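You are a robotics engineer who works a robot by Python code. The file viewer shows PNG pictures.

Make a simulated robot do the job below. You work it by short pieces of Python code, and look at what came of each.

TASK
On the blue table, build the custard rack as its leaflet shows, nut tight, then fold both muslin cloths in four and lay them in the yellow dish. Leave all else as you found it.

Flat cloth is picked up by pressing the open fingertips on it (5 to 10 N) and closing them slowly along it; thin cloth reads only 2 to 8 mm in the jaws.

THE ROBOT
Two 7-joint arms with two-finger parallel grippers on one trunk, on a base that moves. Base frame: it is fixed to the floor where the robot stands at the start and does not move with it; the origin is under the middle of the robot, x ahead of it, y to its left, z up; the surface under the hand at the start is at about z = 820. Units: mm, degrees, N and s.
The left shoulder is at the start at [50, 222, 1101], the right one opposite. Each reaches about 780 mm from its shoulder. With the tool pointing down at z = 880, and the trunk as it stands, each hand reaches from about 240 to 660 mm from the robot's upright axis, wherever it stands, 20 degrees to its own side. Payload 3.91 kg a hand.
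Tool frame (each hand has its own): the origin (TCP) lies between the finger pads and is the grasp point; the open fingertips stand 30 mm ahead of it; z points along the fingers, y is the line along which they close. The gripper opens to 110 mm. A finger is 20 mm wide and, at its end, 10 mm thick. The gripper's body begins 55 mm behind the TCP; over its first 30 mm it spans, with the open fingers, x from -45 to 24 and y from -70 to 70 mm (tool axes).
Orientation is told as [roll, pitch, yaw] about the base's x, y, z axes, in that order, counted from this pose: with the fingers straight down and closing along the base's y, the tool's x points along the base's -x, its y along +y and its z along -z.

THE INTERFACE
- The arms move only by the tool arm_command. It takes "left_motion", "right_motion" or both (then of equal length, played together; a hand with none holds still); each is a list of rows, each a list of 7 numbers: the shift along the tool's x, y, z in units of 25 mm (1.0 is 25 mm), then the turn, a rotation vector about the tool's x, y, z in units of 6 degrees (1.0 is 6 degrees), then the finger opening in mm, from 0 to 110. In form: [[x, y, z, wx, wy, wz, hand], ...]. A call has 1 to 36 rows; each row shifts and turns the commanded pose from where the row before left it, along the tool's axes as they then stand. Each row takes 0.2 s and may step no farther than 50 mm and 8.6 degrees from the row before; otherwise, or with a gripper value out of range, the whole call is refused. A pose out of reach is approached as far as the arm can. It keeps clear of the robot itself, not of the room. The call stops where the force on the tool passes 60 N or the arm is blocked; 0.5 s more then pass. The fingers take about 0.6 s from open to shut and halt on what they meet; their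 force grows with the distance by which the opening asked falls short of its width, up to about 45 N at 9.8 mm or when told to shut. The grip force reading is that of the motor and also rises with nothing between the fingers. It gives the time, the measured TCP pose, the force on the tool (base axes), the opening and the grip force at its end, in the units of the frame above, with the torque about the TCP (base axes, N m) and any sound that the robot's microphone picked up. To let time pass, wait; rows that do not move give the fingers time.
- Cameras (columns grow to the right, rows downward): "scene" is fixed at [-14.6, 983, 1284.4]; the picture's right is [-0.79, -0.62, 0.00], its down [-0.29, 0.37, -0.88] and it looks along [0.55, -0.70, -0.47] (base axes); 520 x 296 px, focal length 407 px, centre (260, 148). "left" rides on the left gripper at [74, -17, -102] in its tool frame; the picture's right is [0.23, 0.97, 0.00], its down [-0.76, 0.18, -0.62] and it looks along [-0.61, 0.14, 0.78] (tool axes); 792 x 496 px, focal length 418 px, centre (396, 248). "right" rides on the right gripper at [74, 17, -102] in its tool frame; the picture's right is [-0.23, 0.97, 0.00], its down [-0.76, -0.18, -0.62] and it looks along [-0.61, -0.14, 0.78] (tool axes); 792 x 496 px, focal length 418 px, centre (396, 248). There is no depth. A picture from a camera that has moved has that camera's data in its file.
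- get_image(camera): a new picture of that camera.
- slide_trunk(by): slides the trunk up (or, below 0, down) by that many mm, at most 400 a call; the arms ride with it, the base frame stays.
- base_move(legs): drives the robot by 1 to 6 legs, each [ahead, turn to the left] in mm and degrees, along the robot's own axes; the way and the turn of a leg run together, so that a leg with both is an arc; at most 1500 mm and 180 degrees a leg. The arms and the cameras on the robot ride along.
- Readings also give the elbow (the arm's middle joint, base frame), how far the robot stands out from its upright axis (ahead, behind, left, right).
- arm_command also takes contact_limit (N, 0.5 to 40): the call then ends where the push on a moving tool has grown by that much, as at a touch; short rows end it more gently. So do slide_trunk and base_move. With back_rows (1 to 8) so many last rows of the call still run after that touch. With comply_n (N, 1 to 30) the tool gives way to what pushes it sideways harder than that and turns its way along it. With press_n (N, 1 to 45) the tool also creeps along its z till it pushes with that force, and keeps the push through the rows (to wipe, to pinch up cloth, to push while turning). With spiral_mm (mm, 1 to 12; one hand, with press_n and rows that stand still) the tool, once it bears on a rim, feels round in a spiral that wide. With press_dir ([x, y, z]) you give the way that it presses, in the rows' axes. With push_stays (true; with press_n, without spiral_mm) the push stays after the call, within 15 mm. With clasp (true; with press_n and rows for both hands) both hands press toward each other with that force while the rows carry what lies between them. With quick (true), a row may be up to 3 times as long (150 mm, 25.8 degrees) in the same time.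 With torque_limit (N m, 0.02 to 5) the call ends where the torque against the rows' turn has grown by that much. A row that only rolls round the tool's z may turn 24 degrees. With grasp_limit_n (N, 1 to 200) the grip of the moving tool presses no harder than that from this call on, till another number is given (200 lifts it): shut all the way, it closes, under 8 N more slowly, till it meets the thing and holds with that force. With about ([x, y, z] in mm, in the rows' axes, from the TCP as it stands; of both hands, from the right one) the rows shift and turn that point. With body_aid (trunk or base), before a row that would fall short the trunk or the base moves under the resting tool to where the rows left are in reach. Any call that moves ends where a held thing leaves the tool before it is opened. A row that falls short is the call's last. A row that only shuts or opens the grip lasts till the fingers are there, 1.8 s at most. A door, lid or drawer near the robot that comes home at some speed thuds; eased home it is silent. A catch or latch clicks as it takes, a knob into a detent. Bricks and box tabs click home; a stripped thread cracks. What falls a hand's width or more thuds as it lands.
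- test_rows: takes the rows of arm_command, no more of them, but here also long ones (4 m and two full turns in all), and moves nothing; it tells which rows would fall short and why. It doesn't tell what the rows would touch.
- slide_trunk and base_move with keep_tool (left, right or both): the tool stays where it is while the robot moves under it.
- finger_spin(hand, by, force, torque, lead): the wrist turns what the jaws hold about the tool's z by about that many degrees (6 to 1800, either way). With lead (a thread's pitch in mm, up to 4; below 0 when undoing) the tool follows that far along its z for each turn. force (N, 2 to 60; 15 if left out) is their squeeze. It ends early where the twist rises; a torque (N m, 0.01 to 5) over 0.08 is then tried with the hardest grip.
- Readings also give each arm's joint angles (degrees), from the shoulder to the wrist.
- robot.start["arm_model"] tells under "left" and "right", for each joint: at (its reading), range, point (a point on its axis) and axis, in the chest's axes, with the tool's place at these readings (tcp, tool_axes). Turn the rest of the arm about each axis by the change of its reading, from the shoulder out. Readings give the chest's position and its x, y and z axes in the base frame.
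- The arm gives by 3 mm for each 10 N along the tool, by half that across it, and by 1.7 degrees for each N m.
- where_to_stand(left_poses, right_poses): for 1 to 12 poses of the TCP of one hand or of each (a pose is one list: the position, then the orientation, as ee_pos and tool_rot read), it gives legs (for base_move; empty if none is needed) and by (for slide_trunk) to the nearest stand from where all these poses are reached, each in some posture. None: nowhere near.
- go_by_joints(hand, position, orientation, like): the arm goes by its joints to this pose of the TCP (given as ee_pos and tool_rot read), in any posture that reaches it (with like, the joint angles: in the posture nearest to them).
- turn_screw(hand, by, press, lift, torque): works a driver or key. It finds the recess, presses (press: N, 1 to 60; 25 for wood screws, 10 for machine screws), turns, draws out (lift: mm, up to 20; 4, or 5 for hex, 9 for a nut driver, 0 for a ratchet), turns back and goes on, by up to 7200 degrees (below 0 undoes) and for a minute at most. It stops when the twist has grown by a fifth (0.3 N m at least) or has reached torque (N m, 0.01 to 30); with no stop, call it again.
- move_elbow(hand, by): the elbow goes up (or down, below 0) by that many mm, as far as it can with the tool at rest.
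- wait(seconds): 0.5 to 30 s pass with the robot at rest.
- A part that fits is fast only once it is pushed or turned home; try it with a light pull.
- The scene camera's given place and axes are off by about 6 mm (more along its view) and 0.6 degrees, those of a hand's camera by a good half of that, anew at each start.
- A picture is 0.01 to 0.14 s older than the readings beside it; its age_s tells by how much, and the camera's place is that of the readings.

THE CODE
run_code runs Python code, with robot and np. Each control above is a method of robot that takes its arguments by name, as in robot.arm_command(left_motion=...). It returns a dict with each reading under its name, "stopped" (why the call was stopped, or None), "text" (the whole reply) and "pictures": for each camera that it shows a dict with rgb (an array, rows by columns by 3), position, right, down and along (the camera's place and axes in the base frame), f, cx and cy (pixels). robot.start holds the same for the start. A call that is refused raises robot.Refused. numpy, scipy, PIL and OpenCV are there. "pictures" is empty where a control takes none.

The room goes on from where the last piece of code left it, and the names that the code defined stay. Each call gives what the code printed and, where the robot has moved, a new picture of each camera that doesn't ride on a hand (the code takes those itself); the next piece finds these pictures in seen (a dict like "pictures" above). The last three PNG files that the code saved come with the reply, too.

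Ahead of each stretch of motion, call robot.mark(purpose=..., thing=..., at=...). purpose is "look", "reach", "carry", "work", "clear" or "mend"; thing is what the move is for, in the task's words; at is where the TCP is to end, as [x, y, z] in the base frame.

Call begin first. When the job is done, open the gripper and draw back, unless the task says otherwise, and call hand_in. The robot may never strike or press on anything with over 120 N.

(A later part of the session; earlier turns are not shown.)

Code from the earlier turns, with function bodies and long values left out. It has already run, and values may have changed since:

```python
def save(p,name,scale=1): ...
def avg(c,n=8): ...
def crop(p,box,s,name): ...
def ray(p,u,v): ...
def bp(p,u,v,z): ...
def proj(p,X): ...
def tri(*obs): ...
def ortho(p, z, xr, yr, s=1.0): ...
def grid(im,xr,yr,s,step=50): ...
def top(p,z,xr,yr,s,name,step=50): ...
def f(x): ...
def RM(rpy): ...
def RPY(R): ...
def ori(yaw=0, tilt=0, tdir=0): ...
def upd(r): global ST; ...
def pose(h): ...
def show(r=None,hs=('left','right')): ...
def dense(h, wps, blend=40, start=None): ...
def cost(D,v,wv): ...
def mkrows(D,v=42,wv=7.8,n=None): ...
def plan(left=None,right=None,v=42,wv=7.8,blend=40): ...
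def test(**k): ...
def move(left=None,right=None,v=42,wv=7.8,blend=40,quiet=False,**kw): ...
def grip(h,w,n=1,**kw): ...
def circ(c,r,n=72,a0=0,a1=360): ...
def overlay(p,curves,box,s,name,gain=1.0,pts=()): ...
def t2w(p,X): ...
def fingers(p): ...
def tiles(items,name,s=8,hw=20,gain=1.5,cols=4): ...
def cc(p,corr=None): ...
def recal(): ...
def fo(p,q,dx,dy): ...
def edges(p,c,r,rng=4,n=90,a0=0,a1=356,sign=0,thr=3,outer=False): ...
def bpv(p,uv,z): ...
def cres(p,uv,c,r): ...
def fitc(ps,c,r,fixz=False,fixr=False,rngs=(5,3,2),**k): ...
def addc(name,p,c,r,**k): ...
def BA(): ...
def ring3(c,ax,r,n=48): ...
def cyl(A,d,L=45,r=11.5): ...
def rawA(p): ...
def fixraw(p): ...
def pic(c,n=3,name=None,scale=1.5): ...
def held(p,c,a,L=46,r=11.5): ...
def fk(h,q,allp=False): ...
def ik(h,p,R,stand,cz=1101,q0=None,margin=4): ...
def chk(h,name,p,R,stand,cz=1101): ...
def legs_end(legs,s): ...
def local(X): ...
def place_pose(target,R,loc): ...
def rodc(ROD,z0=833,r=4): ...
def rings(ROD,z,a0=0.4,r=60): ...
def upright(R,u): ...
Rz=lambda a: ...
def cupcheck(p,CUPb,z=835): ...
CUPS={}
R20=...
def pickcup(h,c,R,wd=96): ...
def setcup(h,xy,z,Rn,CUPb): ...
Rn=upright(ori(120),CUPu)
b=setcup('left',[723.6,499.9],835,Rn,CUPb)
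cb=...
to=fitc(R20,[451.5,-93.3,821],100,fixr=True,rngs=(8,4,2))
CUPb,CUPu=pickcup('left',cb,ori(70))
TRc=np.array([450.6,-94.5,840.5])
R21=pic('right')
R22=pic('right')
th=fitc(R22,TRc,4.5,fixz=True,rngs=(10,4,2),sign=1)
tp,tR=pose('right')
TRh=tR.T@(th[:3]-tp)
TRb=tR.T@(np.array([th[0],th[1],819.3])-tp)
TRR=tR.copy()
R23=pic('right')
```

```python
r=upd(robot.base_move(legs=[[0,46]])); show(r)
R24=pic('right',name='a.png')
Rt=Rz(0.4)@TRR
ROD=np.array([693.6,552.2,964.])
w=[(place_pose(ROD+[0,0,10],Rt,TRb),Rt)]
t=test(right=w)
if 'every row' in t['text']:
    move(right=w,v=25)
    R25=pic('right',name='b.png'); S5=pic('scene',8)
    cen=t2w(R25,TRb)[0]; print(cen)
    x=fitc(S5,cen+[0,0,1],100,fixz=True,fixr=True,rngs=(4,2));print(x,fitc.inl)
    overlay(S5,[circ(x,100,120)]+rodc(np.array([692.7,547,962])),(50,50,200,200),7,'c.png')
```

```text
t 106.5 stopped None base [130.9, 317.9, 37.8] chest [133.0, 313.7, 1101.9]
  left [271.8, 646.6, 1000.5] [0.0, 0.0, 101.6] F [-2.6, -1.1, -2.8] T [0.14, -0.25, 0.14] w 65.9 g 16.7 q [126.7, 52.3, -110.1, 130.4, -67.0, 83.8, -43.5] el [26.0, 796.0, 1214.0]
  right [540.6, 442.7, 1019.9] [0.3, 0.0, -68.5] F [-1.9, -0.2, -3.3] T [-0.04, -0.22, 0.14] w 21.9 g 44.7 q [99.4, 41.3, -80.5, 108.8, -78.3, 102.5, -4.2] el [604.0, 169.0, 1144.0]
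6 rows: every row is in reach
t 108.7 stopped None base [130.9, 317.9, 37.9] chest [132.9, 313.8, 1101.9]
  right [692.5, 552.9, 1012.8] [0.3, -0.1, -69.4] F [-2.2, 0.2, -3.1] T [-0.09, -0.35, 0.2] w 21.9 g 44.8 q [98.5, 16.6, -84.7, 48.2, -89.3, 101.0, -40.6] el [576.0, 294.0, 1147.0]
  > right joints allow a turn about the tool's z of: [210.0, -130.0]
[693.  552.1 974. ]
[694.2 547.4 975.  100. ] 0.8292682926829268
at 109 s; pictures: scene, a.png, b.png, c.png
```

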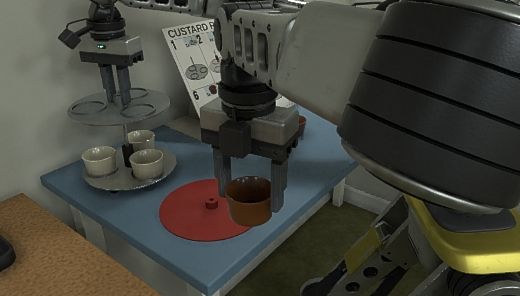

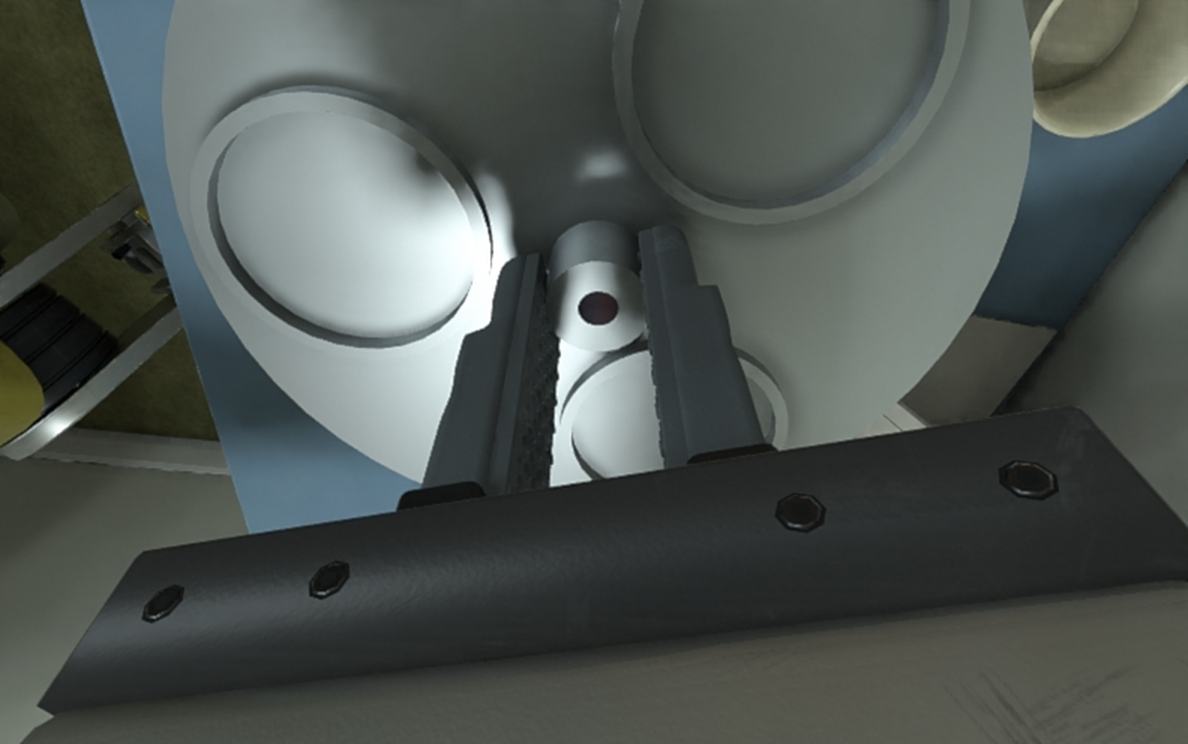

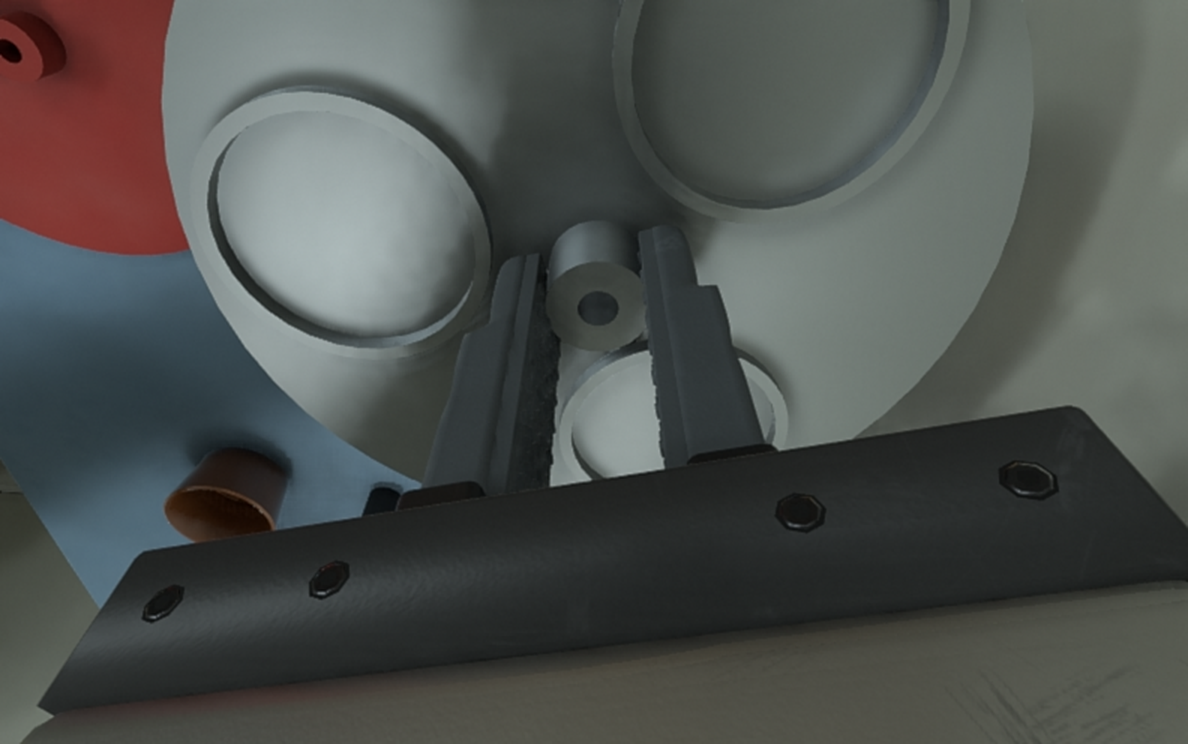

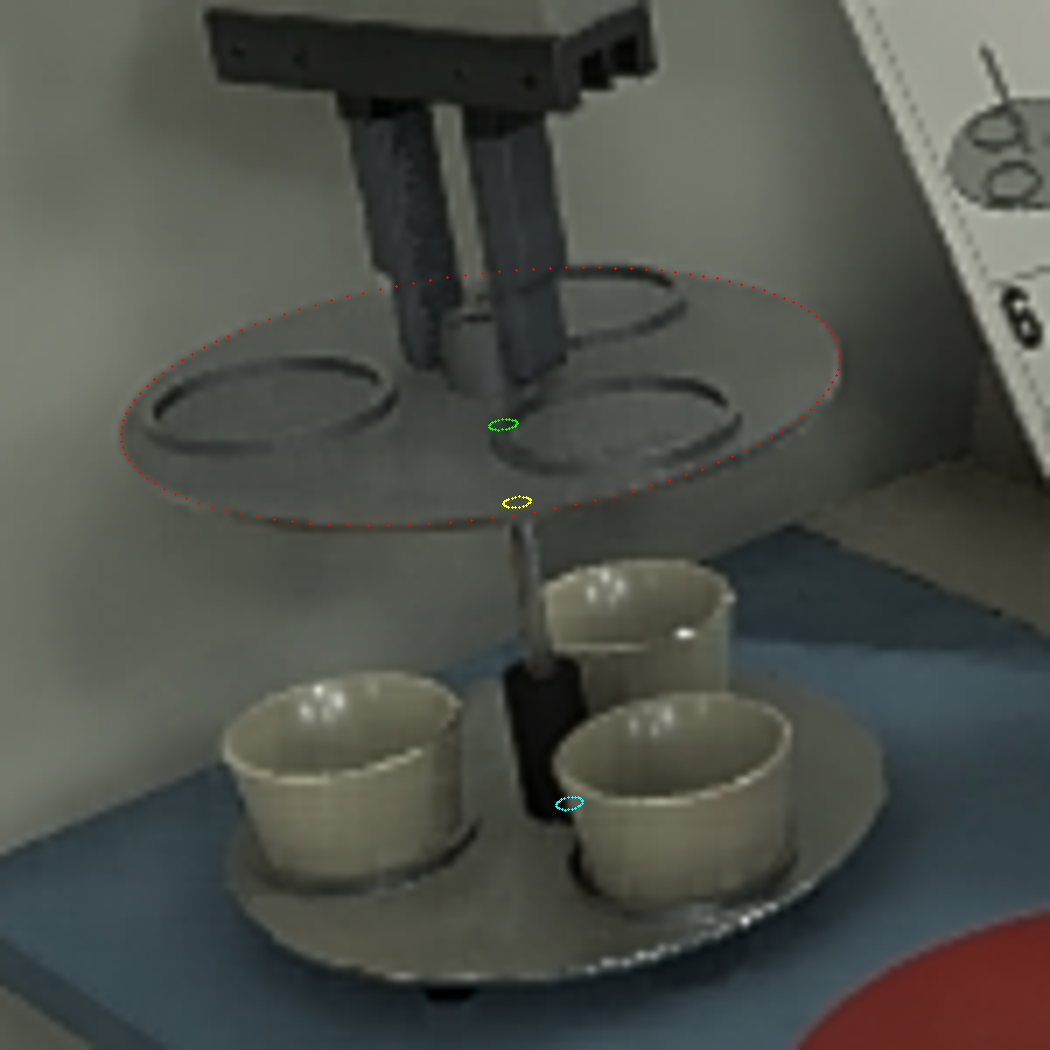

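```python
print(fitc(R24,[723,499.5,874],33.7,fixz=True,fixr=True,outer=True,rngs=(8,4,2)),fitc.inl)
r=move(right=[(place_pose(ROD+[0,0,3],Rt,TRb),Rt),(place_pose(ROD+[0,0,-24],Rt,TRb),Rt)],v=3,blend=1,contact_limit=6)
tp,tR=pose('right'); print('tray bottom',tp+tR@TRb)
if not r['stopped']:
    r=move(right=[(place_pose([ROD[0],ROD[1],877],Rt,TRb),Rt)],v=5,contact_limit=7)
    tp,tR=pose('right'); print('tray bottom',tp+tR@TRb)
R26=pic('right',name='a.png')
```

```text
[722.4 499.3 874.   33.7] 1.0
t 110.5 stopped stopped in row 6 (right hand): the force on the tool changed by as much as was asked; the commanded pose now lies on the row's line, as far along as the tool got base [130.9, 317.9, 37.9] chest [132.9, 313.7, 1101.9]
  right [693.9, 553.8, 1002.3] [0.3, -0.1, -69.9] F [-1.2, 0.9, -0.6] T [-0.27, -0.2, 0.22] w 21.9 g 44.6 q [97.5, 16.6, -85.0, 48.3, -89.7, 100.0, -40.1] el [577.0, 294.0, 1142.0]
  > right joints allow a turn about the tool's z of: [210.0, -130.0]
  > stopped in row 6 (right hand): the force on the tool changed by as much as was asked; the commanded pose now lies on the row's line, as far along as the tool got
tray bottom [694.4 553.  963.5]
at 111 s; pictures: scene, a.png
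```

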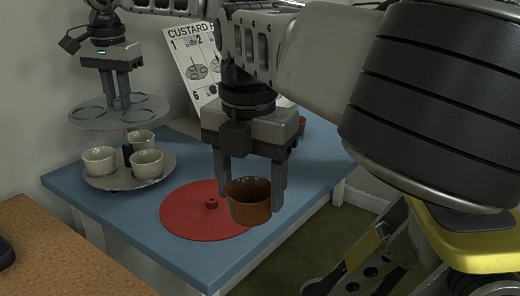

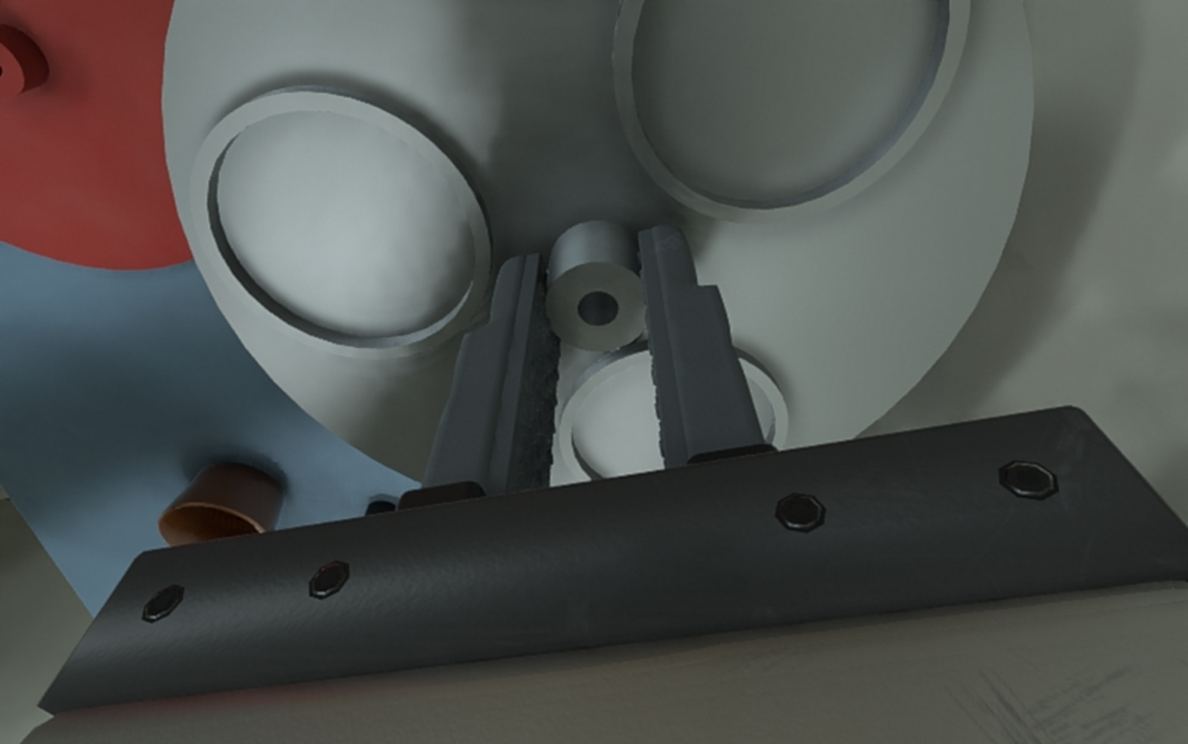

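```python
robot.mark(purpose='work',thing='tray',at=[692.5,552.6,920.])
ROD=np.array([693.0,551.8,964.])
r=move(right=[(place_pose(ROD+[0,0,0.3],Rt,TRb),Rt),(place_pose(ROD+[0,0,-12],Rt,TRb),Rt)],v=2,blend=.3,contact_limit=6)
tp,tR=pose('right'); print('tray bottom',tp+tR@TRb)
if r['stopped']:
    r=upd(robot.arm_command(right_motion=[[0,0,0,0,0,0,0]]*3,press_n=6,spiral_mm=4)); show(r,['right'])
    tp,tR=pose('right'); print('tray bottom',tp+tR@TRb)
R26=pic('right',name='a.png')
```

```text
t 112.5 stopped None base [130.9, 317.9, 37.9] chest [133.0, 313.8, 1101.9]
  right [693.0, 551.7, 991.2] [0.3, -0.1, -70.0] F [-1.7, 0.6, -1.9] T [-0.16, -0.23, 0.25] w 21.9 g 45.0 q [96.4, 17.8, -85.2, 50.4, -89.9, 99.0, -39.2] el [580.0, 289.0, 1136.0]
  > right joints allow a turn about the tool's z of: [210.0, -130.0]
tray bottom [693.5 550.9 952.4]
at 113 s; pictures: scene, a.png
```

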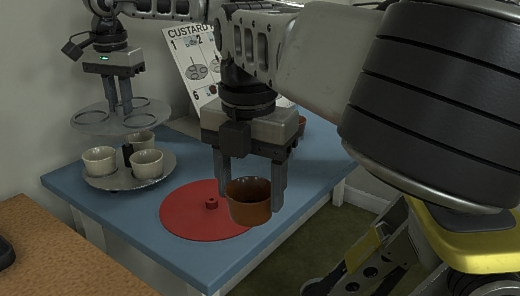

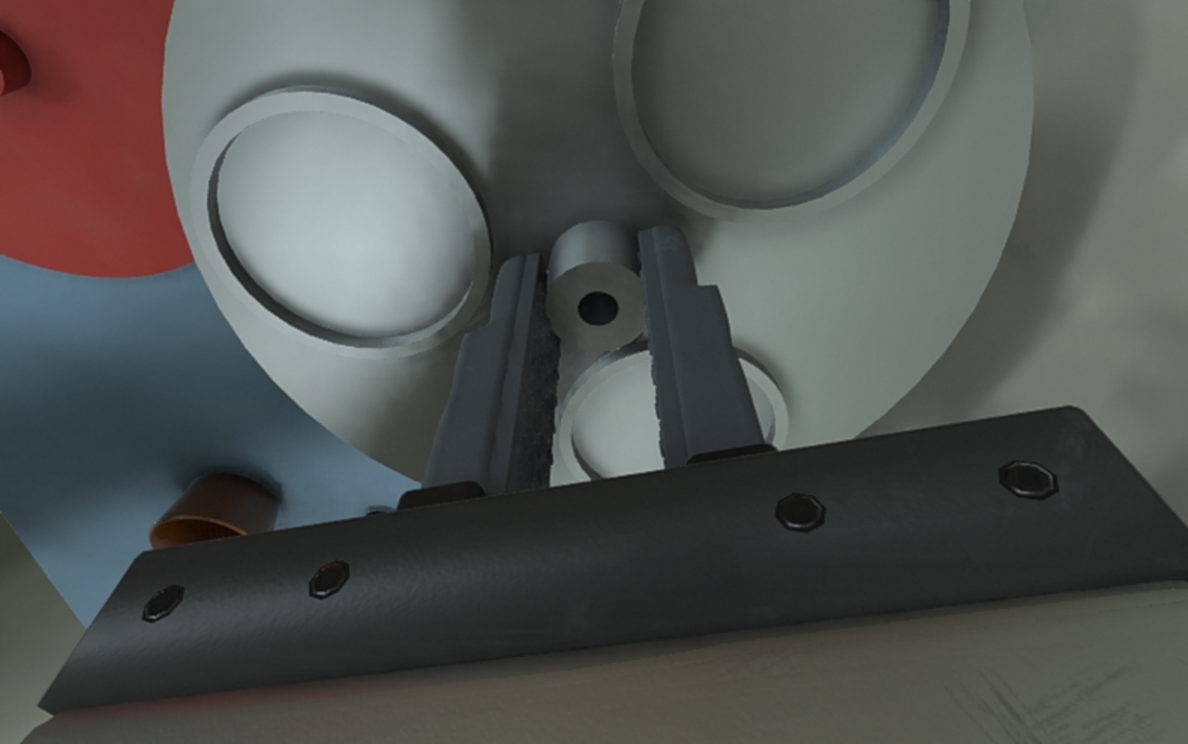

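```python
ROD=np.array([693.4,551.4,964.])
r=move(right=[(place_pose([ROD[0],ROD[1],877],Rt,TRb),Rt)],v=5,contact_limit=7)
tp,tR=pose('right'); print('tray bottom',tp+tR@TRb)
R26=pic('right',name='a.png')
```

```text
t 113.7 stopped stopped in row 3 (right hand): the force on the tool changed by as much as was asked; the commanded pose now lies on the row's line, as far along as the tool got base [130.9, 317.9, 37.9] chest [132.9, 313.8, 1101.9]
  right [692.8, 551.9, 988.3] [0.5, 0.0, -69.9] F [-1.8, 0.2, -0.7] T [-0.16, -0.35, 0.19] w 21.9 g 45.9 q [96.1, 18.1, -85.2, 51.1, -90.1, 98.5, -38.9] el [581.0, 288.0, 1134.0]
  > right joints allow a turn about the tool's z of: [210.0, -130.0]
  > stopped in row 3 (right hand): the force on the tool changed by as much as was asked; the commanded pose now lies on the row's line, as far along as the tool got
tray bottom [693.4 551.2 949.5]
at 114 s; pictures: scene, a.png
```

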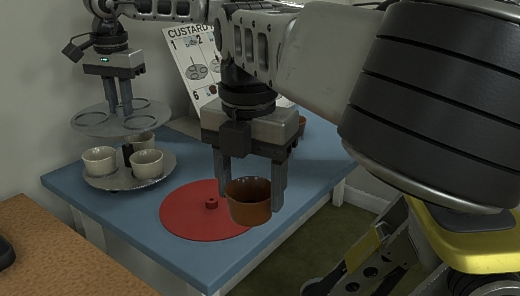

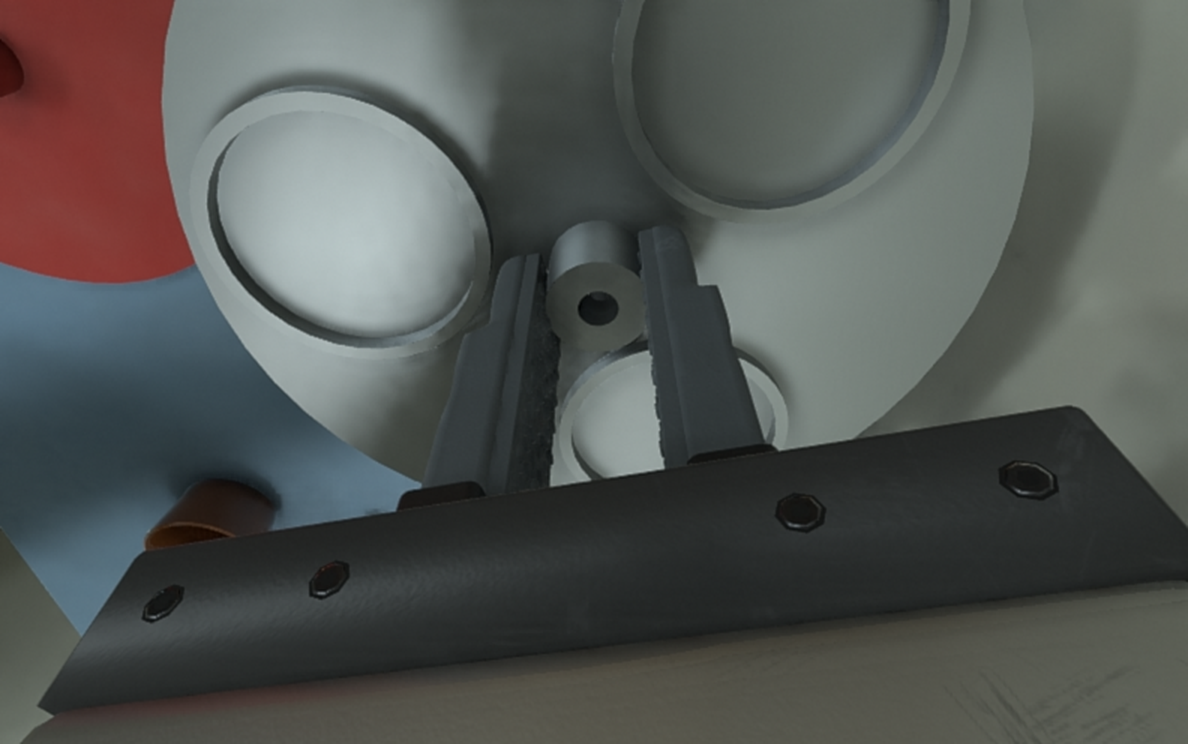

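```python
r=upd(robot.arm_command(right_motion=[[0,0,0,0,0,0,0]]*2,press_n=7,spiral_mm=2.5)); show(r,['right'])
tp,tR=pose('right'); print('tray bottom',tp+tR@TRb)
R26=pic('right',name='a.png')
```

```text
t 124.7 stopped stopped in row 2 (right hand): it sank and bears again, or is held from two sides; the commanded pose is now the measured one base [130.9, 318.0, 37.9] chest [132.7, 313.6, 1101.8]
  right [693.8, 551.8, 920.0] [-0.2, -0.6, -70.1] F [-2.9, -2.4, -0.2] T [-0.16, -0.4, 0.23] w 21.9 g 45.1 q [89.6, 18.4, -87.1, 51.7, -92.2, 92.6, -38.6] el [583.0, 288.0, 1101.0]
  > right joints allow a turn about the tool's z of: [210.0, -130.0]
  > the right tool went since the first touch: [0.8, 0.3, 0.1]
  > stopped in row 2 (right hand): it sank and bears again, or is held from two sides; the commanded pose is now the measured one
tray bottom [694.1 550.6 881.2]
at 125 s; pictures: scene, a.png
```

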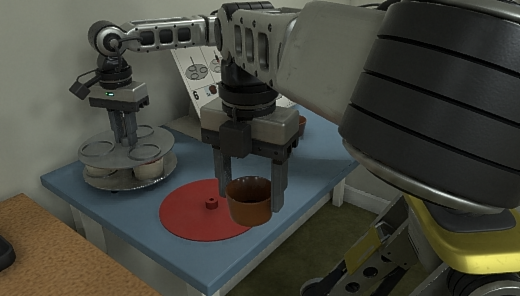

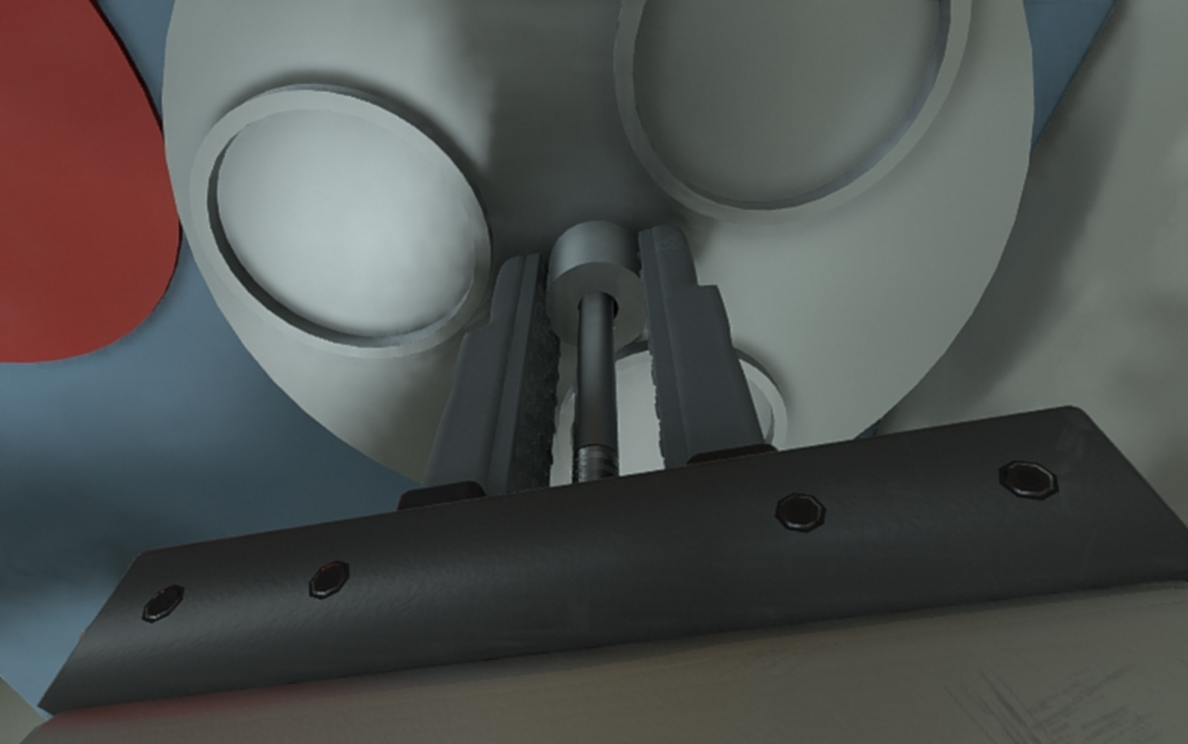

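```python
tp,tR=pose('right')
robot.mark(purpose='clear',thing='tray',at=[float(tp[0]),float(tp[1]),1010.])
grip('right',50)
SS=np.array([576.5,260.,847.3])
robot.mark(purpose='reach',thing='short spacer',at=[576.5,260.,861.])
w=[([tp[0],tp[1],1025],ori(-70)),([600,450,1020],ori(-55),62),([SS[0],SS[1],960],ori(-40),66),([SS[0],SS[1],920],ori(-40),66)]
t=test(right=w)
if 'every row' in t['text']:
    move(right=w,v=32,blend=25)
    R27=pic('right')
    x=fitc(R27,SS,11.7,fixz=True,rngs=(14,6,3,2));print(x,fitc.inl)
    overlay(R27,[circ(x,x[3]),circ(x,4.5,24),circ([x[0],x[1],819.3],11.7)],(280,30,520,250),4,'a.png',1.8)
```

```text
t 125.6 stopped None base [131.0, 317.9, 37.9] chest [133.1, 314.0, 1101.9]
  right [694.7, 553.7, 919.6] [-0.1, -0.5, -70.1] F [-2.4, 0.5, 0.3] T [0.08, -0.27, 0.15] w 50.0 g 0.0 q [89.6, 18.1, -87.1, 51.4, -92.3, 92.3, -38.8] el [582.0, 289.0, 1101.0]
  > right joints allow a turn about the tool's z of: [210.0, -130.0]
13 rows: every row is in reach
t 129.4 stopped None base [130.9, 317.9, 37.9] chest [132.8, 313.7, 1102.0]
  right [575.4, 258.9, 919.3] [0.0, -0.1, -39.7] F [-1.8, -0.6, 0.7] T [0.08, -0.38, 0.17] w 66.2 g 0.0 q [82.9, 82.7, -80.9, 130.6, -89.3, 92.2, -54.5] el [534.0, -27.0, 1098.0]
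  > right joints allow a turn about the tool's z of: [220.0, -110.0]
[579.  259.8 847.3  11.8] 0.9746835443037974
at 129 s; pictures: scene, a.png
```

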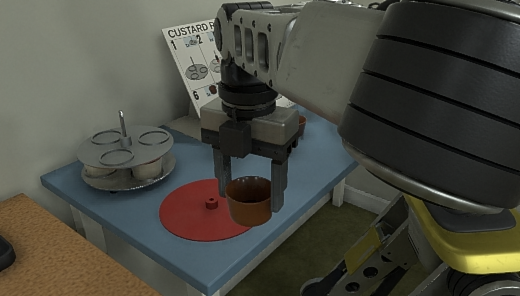

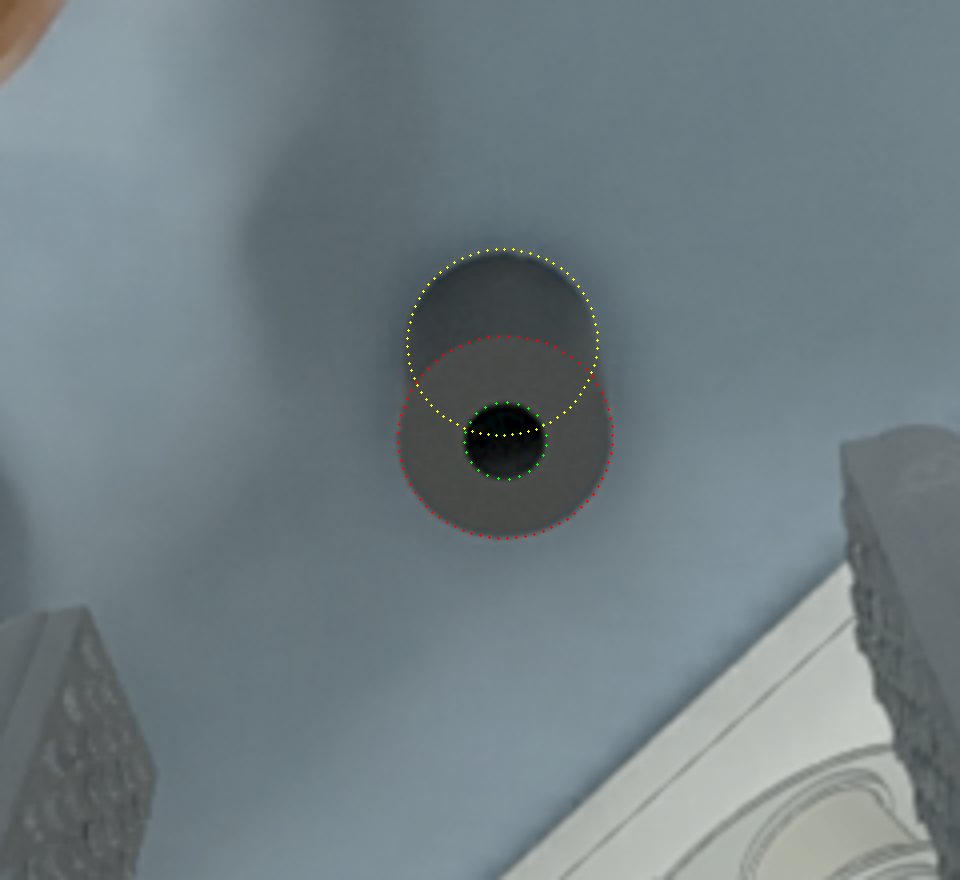

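```python
move(right=[([579.3,259.6,895],ori(-40)),([579.3,259.6,860],ori(-40))],v=10)
R28=pic('right')
x=fitc([R27,R28],[579.3,259.6,846.5],11.7,rngs=(6,3,2));print(x,fitc.inl)
overlay(R28,[circ(x,x[3]),circ(x,4.5,24),circ([x[0],x[1],819.3],11.7)],(280,80,520,300),4,'a.png',1.8)
if fitc.inl>.6:
    grip('right',0,grasp_limit_n=35)
    R29=pic('right'); y=fitc(R29,x[:3],4.5,fixz=True,rngs=(6,3,2),sign=1);print(y,fitc.inl)
    overlay(R29,[circ(y,11.7),circ(y,4.5,24),circ([y[0],y[1],819.3],11.7)],(280,80,520,300),4,'b.png',1.8)
```

```text
t 131.2 stopped None base [130.9, 317.9, 37.9] chest [132.8, 313.7, 1101.9]
  right [579.3, 260.3, 860.0] [-0.1, -0.1, -40.2] F [-1.7, 0.7, 0.7] T [-0.14, -0.23, 0.22] w 66.2 g 0.1 q [75.1, 81.5, -85.7, 128.6, -98.3, 83.3, -54.3] el [537.1, -22.0, 1087.0]
  > right joints allow a turn about the tool's z of: [220.0, -110.0]
[579.5 259.5 845.9  11.8] 0.8481012658227848
t 133.2 stopped None base [130.9, 317.9, 37.9] chest [132.8, 313.7, 1101.9]
  right [579.3, 260.4, 859.9] [-0.1, -0.1, -40.2] F [-1.6, 0.7, 0.7] T [-0.14, -0.23, 0.22] w 23.0 g 31.6 q [75.1, 81.5, -85.7, 128.6, -98.3, 83.3, -54.3] el [537.1, -22.0, 1087.0]
  > right joints allow a turn about the tool's z of: [220.0, -110.0]
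[580.  259.9 845.9   4.5] 1.0
at 133 s; pictures: scene, a.png, b.png
```

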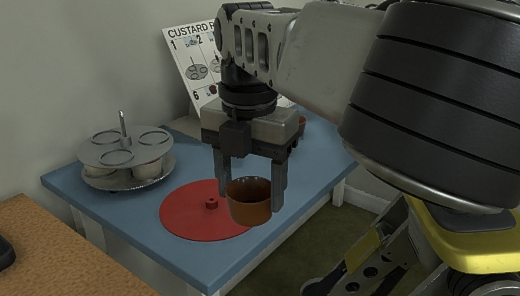

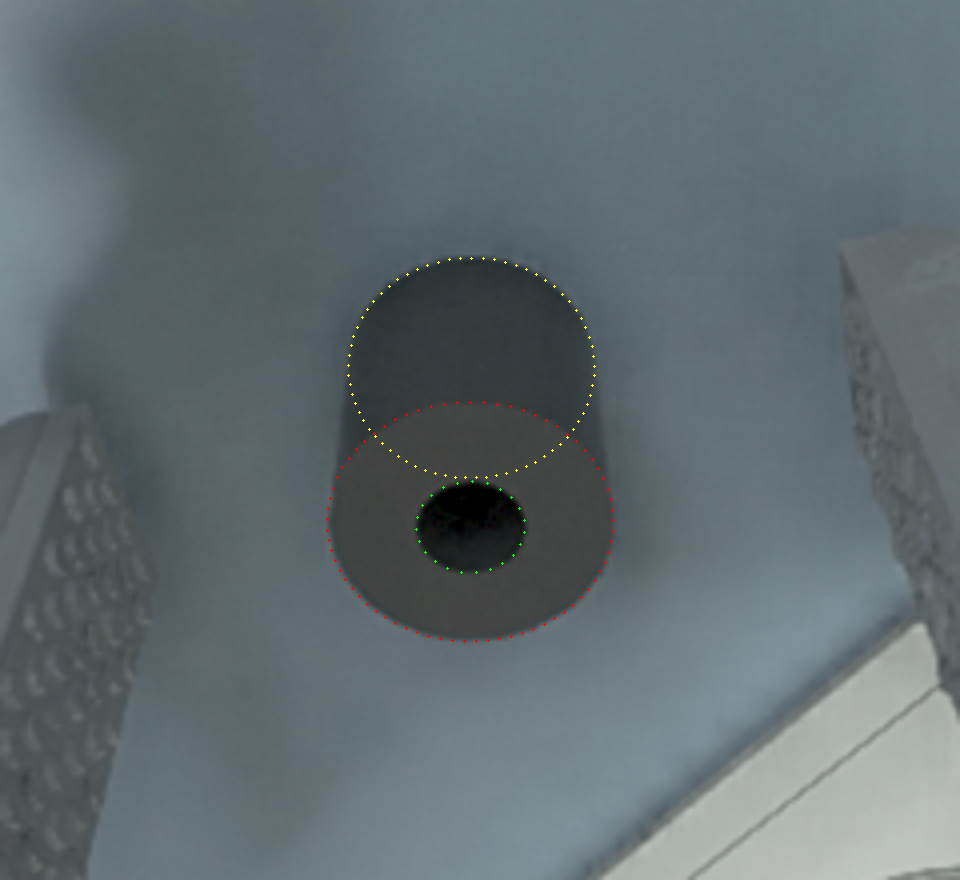

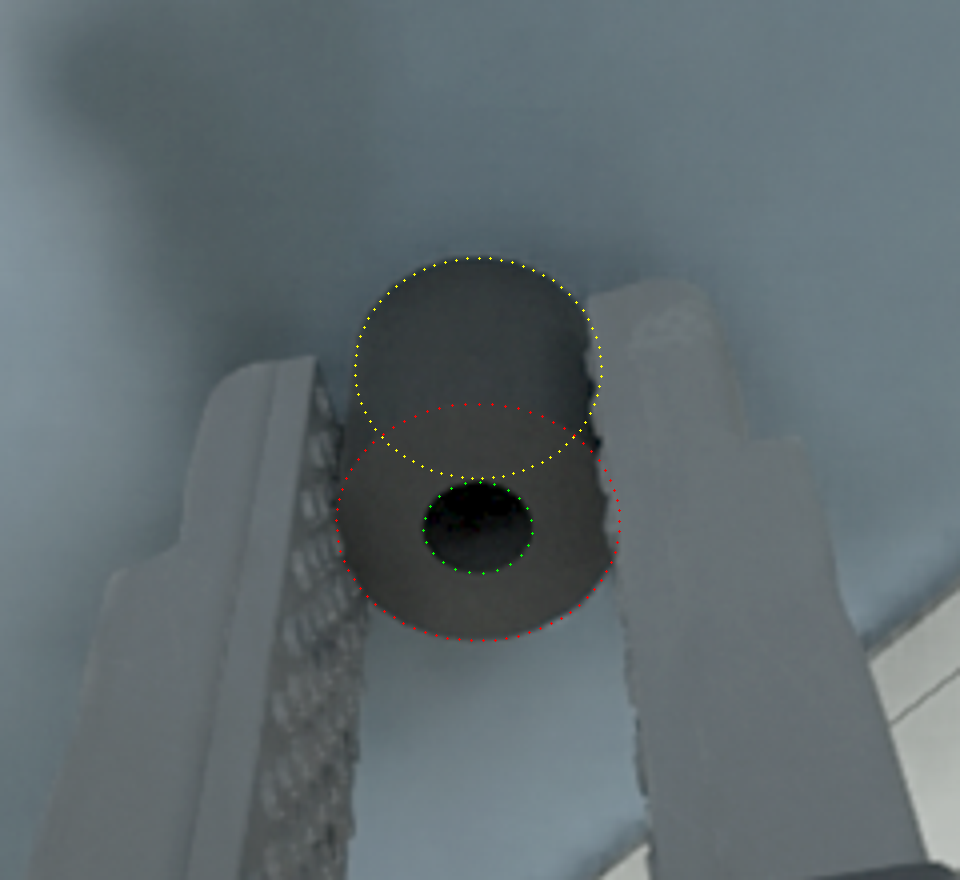

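```python
tp,tR=pose('right')
SSb=tR.T@(np.array([y[0],y[1],819.3])-tp); SSu=tR.T@np.array([0,0,1.]); print(SSb)
Rs=upright(ori(-50),SSu)
ROD=np.array([693.7,551.6,964.])
robot.mark(purpose='carry',thing='short spacer',at=[693.5,551.5,943.])
w=[(tp+[0,0,100],None),([610,450,1035],Rs),(place_pose(ROD+[0,0,36],Rs,SSb),Rs)]
t=test(right=w)
if 'every row' in t['text']:
    move(right=w,v=36)
    R30=pic('right')
    x=fitc(R30,ROD,3.1,fixz=True,rngs=(6,3,2));print(x,fitc.inl)
    h=fitc(R30,[ROD[0],ROD[1],902.4],12,fixz=True,rngs=(5,3,2));print(h,fitc.inl)
    o=fitc(R30,[ROD[0],ROD[1],882.5],100,fixr=True,rngs=(8,3,2));print(o,fitc.inl)
    overlay(R30,[circ(x,x[3],24),circ(h,h[3]),circ(t2w(R30,SSb)[0],11.7)],(330,40,470,200),6,'a.png',1.5)
```

```text
[-0.8  0.2 40.6]
12 rows: every row is in reach
t 136.6 stopped None base [130.9, 317.9, 37.9] chest [132.8, 313.6, 1101.7]
  right [694.2, 551.1, 1042.0] [0.0, -0.2, -50.0] F [-2.4, 0.5, 0.5] T [-0.26, -0.42, 0.18] w 23.0 g 31.7 q [102.1, 14.9, -85.9, 44.0, -87.1, 103.4, -62.2] el [570.0, 300.0, 1164.0]
  > right joints allow a turn about the tool's z of: [230.0, -110.0]
[694.6 554.3 964.    3.6] 0.8539325842696629
[695.1 552.7 902.4  11.9] 0.8571428571428571
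[694.9 552.7 882.3 100. ] 0.975609756097561
at 137 s; pictures: scene, a.png
```

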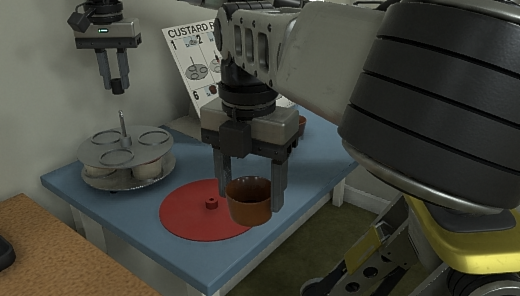

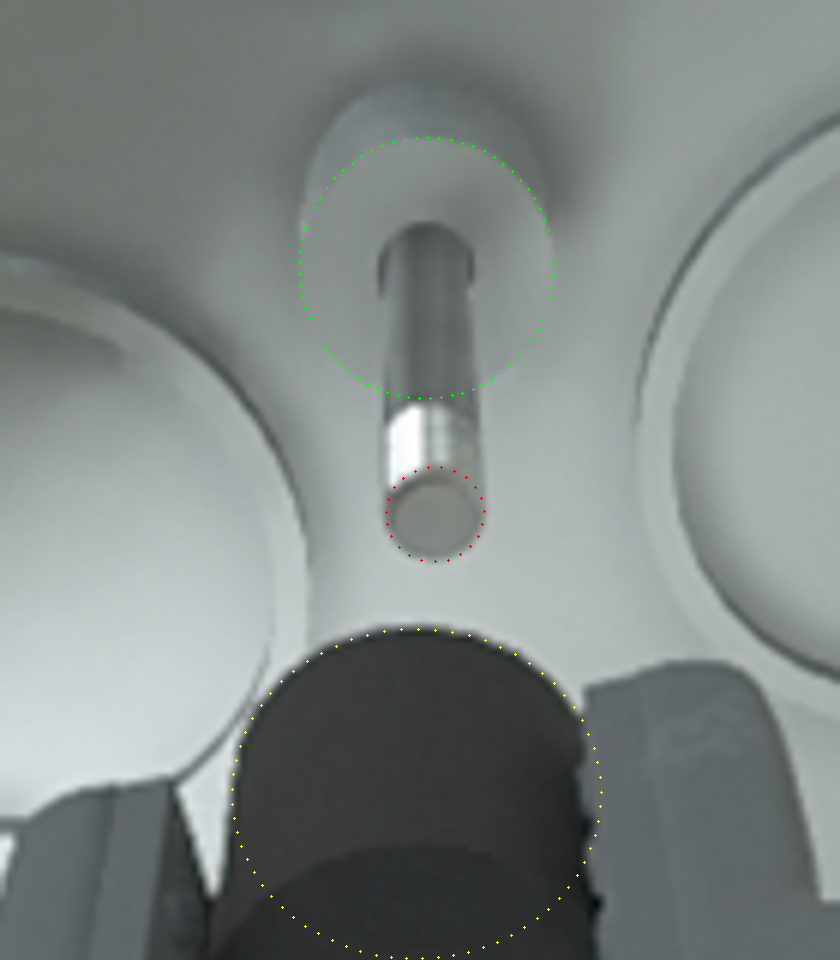

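```python
ROD=np.array([694.9,553.5,964.])
move(right=[(place_pose(ROD+[0,0,18],Rs,SSb),Rs),(place_pose(ROD+[0,0,3],Rs,SSb),Rs)],v=8,blend=5)
tp,tR=pose('right'); print('bottom',tp+tR@SSb)
r=move(right=[(place_pose(ROD+[0,0,1],Rs,SSb),Rs),(place_pose([ROD[0],ROD[1]-.2,899],Rs,SSb),Rs)],v=4,blend=.5,contact_limit=7)
tp,tR=pose('right'); print('bottom',tp+tR@SSb)
R31=pic('right',name='a.png')
```

```text
t 138.0 stopped None base [130.9, 317.9, 37.9] chest [132.8, 313.7, 1101.7]
  right [693.9, 553.7, 1007.4] [0.0, 0.3, -50.0] F [-1.8, 0.8, 0.5] T [-0.26, -0.2, 0.3] w 23.0 g 30.6 q [98.6, 16.5, -86.4, 47.4, -87.7, 99.9, -60.6] el [576.0, 295.0, 1147.0]
  > right joints allow a turn about the tool's z of: [230.0, -110.0]
bottom [694.4 553.3 966.8]
t 140.1 stopped stopped in row 8 (right hand): the force on the tool changed by as much as was asked; the commanded pose now lies on the row's line, as far along as the tool got base [130.9, 317.9, 37.9] chest [132.7, 313.7, 1101.7]
  right [694.1, 554.2, 989.7] [0.0, -0.2, -50.0] F [-0.7, 0.4, 0.2] T [-0.14, -0.17, 0.18] w 23.0 g 31.6 q [97.0, 16.8, -87.0, 48.5, -88.5, 98.3, -60.0] el [577.0, 294.0, 1138.0]
  > right joints allow a turn about the tool's z of: [230.0, -110.0]
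  > stopped in row 8 (right hand): the force on the tool changed by as much as was asked; the commanded pose now lies on the row's line, as far along as the tool got
bottom [694.9 553.6 949.1]
at 140 s; pictures: scene, a.png
```

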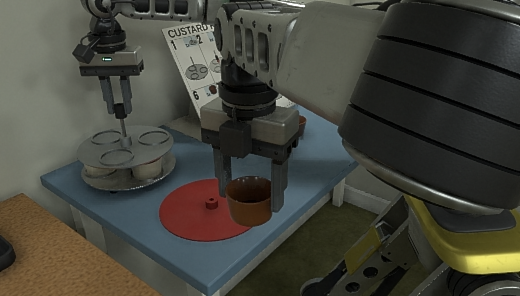

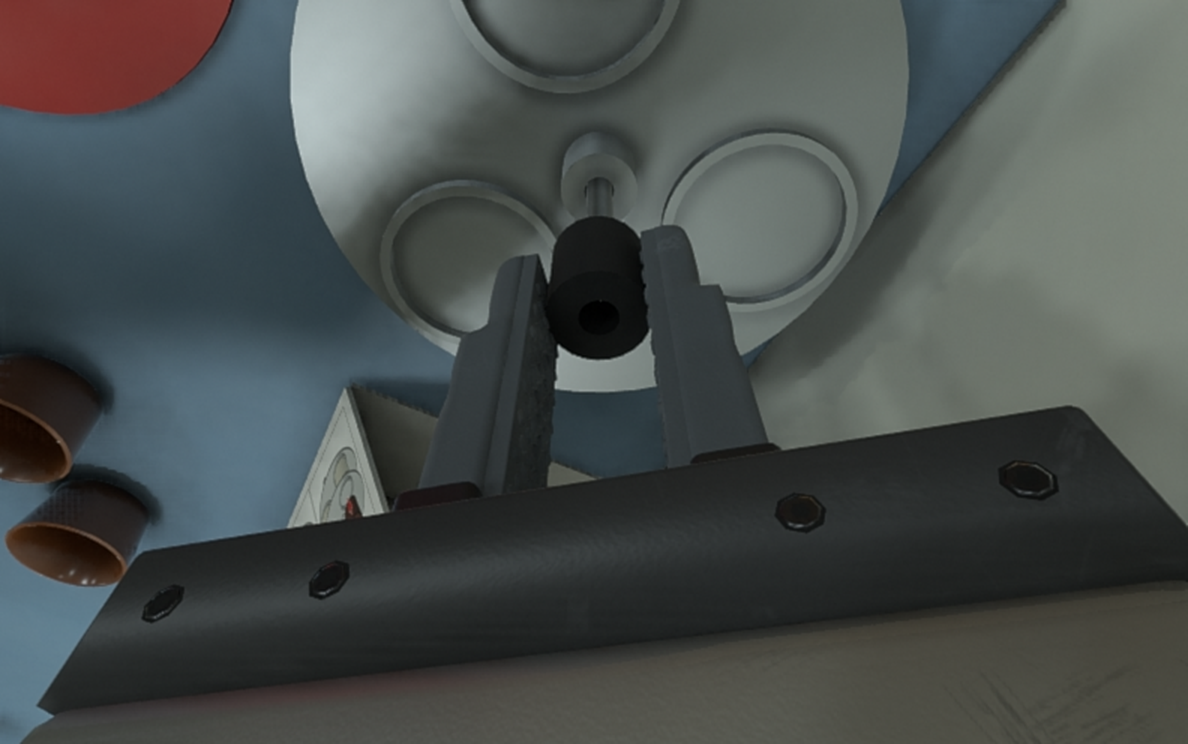

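```python
robot.mark(purpose='work',thing='short spacer',at=[694.,554.,943.])
r=upd(robot.arm_command(right_motion=[[0,0,0,0,0,0,0]]*2,press_n=7,spiral_mm=2)); show(r,['right'])
tp,tR=pose('right'); print('bottom',tp+tR@SSb)
R32=pic('right',name='a.png')
```

```text
t 158.3 stopped stopped in row 2 (right hand): it sank and bears again, or is held from two sides; the commanded pose is now the measured one base [131.0, 317.9, 37.8] chest [132.4, 313.4, 1101.6]
  right [695.5, 554.8, 944.8] [-0.6, -0.4, -48.8] F [-5.8, -3.6, 1.3] T [-0.05, -0.36, 0.02] w 23.0 g 31.8 q [92.6, 17.0, -88.0, 48.9, -89.9, 94.5, -61.2] el [579.0, 294.0, 1116.0]
  > right joints allow a turn about the tool's z of: [230.0, -110.0]
  > the right tool went since the first touch: [1.3, 1.2, 0.0]
  > stopped in row 2 (right hand): it sank and bears again, or is held from two sides; the commanded pose is now the measured one
bottom [696.  553.8 904.2]
at 158 s; pictures: scene, a.png
```

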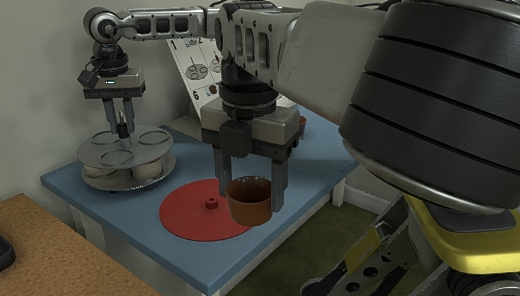

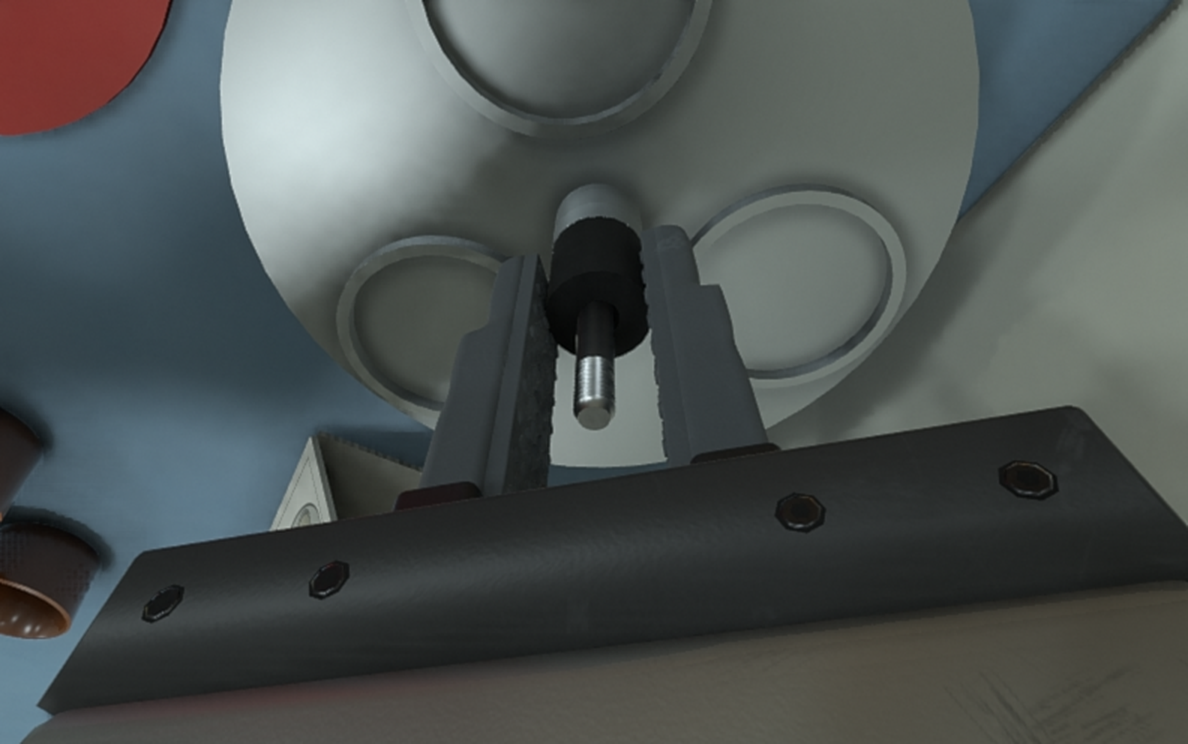

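```python
tp,tR=pose('right')
robot.mark(purpose='clear',thing='short spacer',at=[575.,350.,1020.])
grip('right',56)
move(right=[([tp[0],tp[1],1025],ori(-50)),([610,450,1025],ori(-40),66),([575,340,1010],ori(-35),70)],v=32,blend=25)
robot.mark(purpose='carry',thing='brown cup',at=[724.,604.,935.])
r=upd(robot.base_move(legs=[[0,-46]])); show(r)
S6=pic('scene',6); crop(S6,(60,95,190,200),9,'a.png')
def ringfit(p,c0,z,a0=0,R_=60):
    out={}
    for n,a in (('N',180),('FL',60),('FR',-60)):
        try:
            x=fitc(p,[c0[0]+R_*np.cos(np.radians(a+a0)),c0[1]+R_*np.sin(np.radians(a+a0)),z],29.7,fixz=True,fixr=True,rngs=(5,3,2)); out[n]=x[:3]
            print(n,x,'inl %.2f'%fitc.inl,len(fitc.E[0]),'ang %.1f'%np.degrees(np.arctan2(x[1]-c0[1],x[0]-c0[0])),'r %.1f'%np.linalg.norm(x[:2]-c0[:2]))
        except Exception as e: print(n,'none')
    return out
o=fitc(R32,[695,553,882.5],100,fixr=True,rngs=(8,3,2));print(o,fitc.inl)
RG=ringfit(R32,o[:2],887.5)
overlay(R32,[circ(c,r) for c in RG.values() for r in (29.7,33)],(130,0,680,330),2,'b.png')
```

```text
t 159.3 stopped None base [130.9, 317.9, 37.9] chest [132.7, 313.7, 1101.7]
  right [695.3, 554.8, 944.9] [-0.5, -0.4, -48.8] F [-2.6, -0.7, -0.4] T [-0.04, -0.39, 0.02] w 55.9 g 0.1 q [92.7, 17.2, -88.0, 49.5, -90.0, 94.4, -60.9] el [580.0, 293.0, 1116.0]
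  > right joints allow a turn about the tool's z of: [230.0, -110.0]
t 162.1 stopped None base [130.9, 317.9, 37.9] chest [132.7, 313.7, 1101.7]
  right [575.6, 339.9, 1008.6] [0.1, 0.0, -35.3] F [-0.8, 1.5, -0.7] T [-0.2, -0.01, 0.15] w 69.9 g 0.1 q [97.0, 62.8, -78.2, 119.2, -78.2, 104.1, -48.5] el [586.0, 61.0, 1125.0]
  > right joints allow a turn about the tool's z of: [220.0, -120.0]
t 164.8 stopped None base [132.2, 314.8, -8.6] chest [132.8, 313.6, 1101.7]
  left [469.6, 443.4, 1000.5] [0.0, 0.0, 55.3] F [-1.6, 3.4, -0.2] T [-0.42, -0.17, 0.14] w 65.9 g 16.7 q [126.6, 52.4, -110.0, 130.3, -67.1, 83.9, -43.5] el [408.0, 725.0, 1213.0]
  right [458.4, 11.6, 1008.6] [0.0, -0.1, -81.6] F [-0.2, 0.7, -1.0] T [-0.16, 0.09, 0.17] w 69.9 g 0.1 q [97.0, 62.6, -78.2, 119.0, -78.2, 104.1, -48.5] el [264.0, -188.0, 1125.0]
[695.7 552.2 882.3 100. ] 0.8545454545454545
N [634.8 551.5 887.5  29.7] inl 0.56 14 ang -179.3 r 60.8
FL [723.5 602.8 887.5  29.7] inl 1.00 3 ang 61.2 r 57.7
FR [727.3 499.7 887.5  29.7] inl 0.53 13 ang -59.0 r 61.3
at 165 s; pictures: scene, a.png, b.png
```

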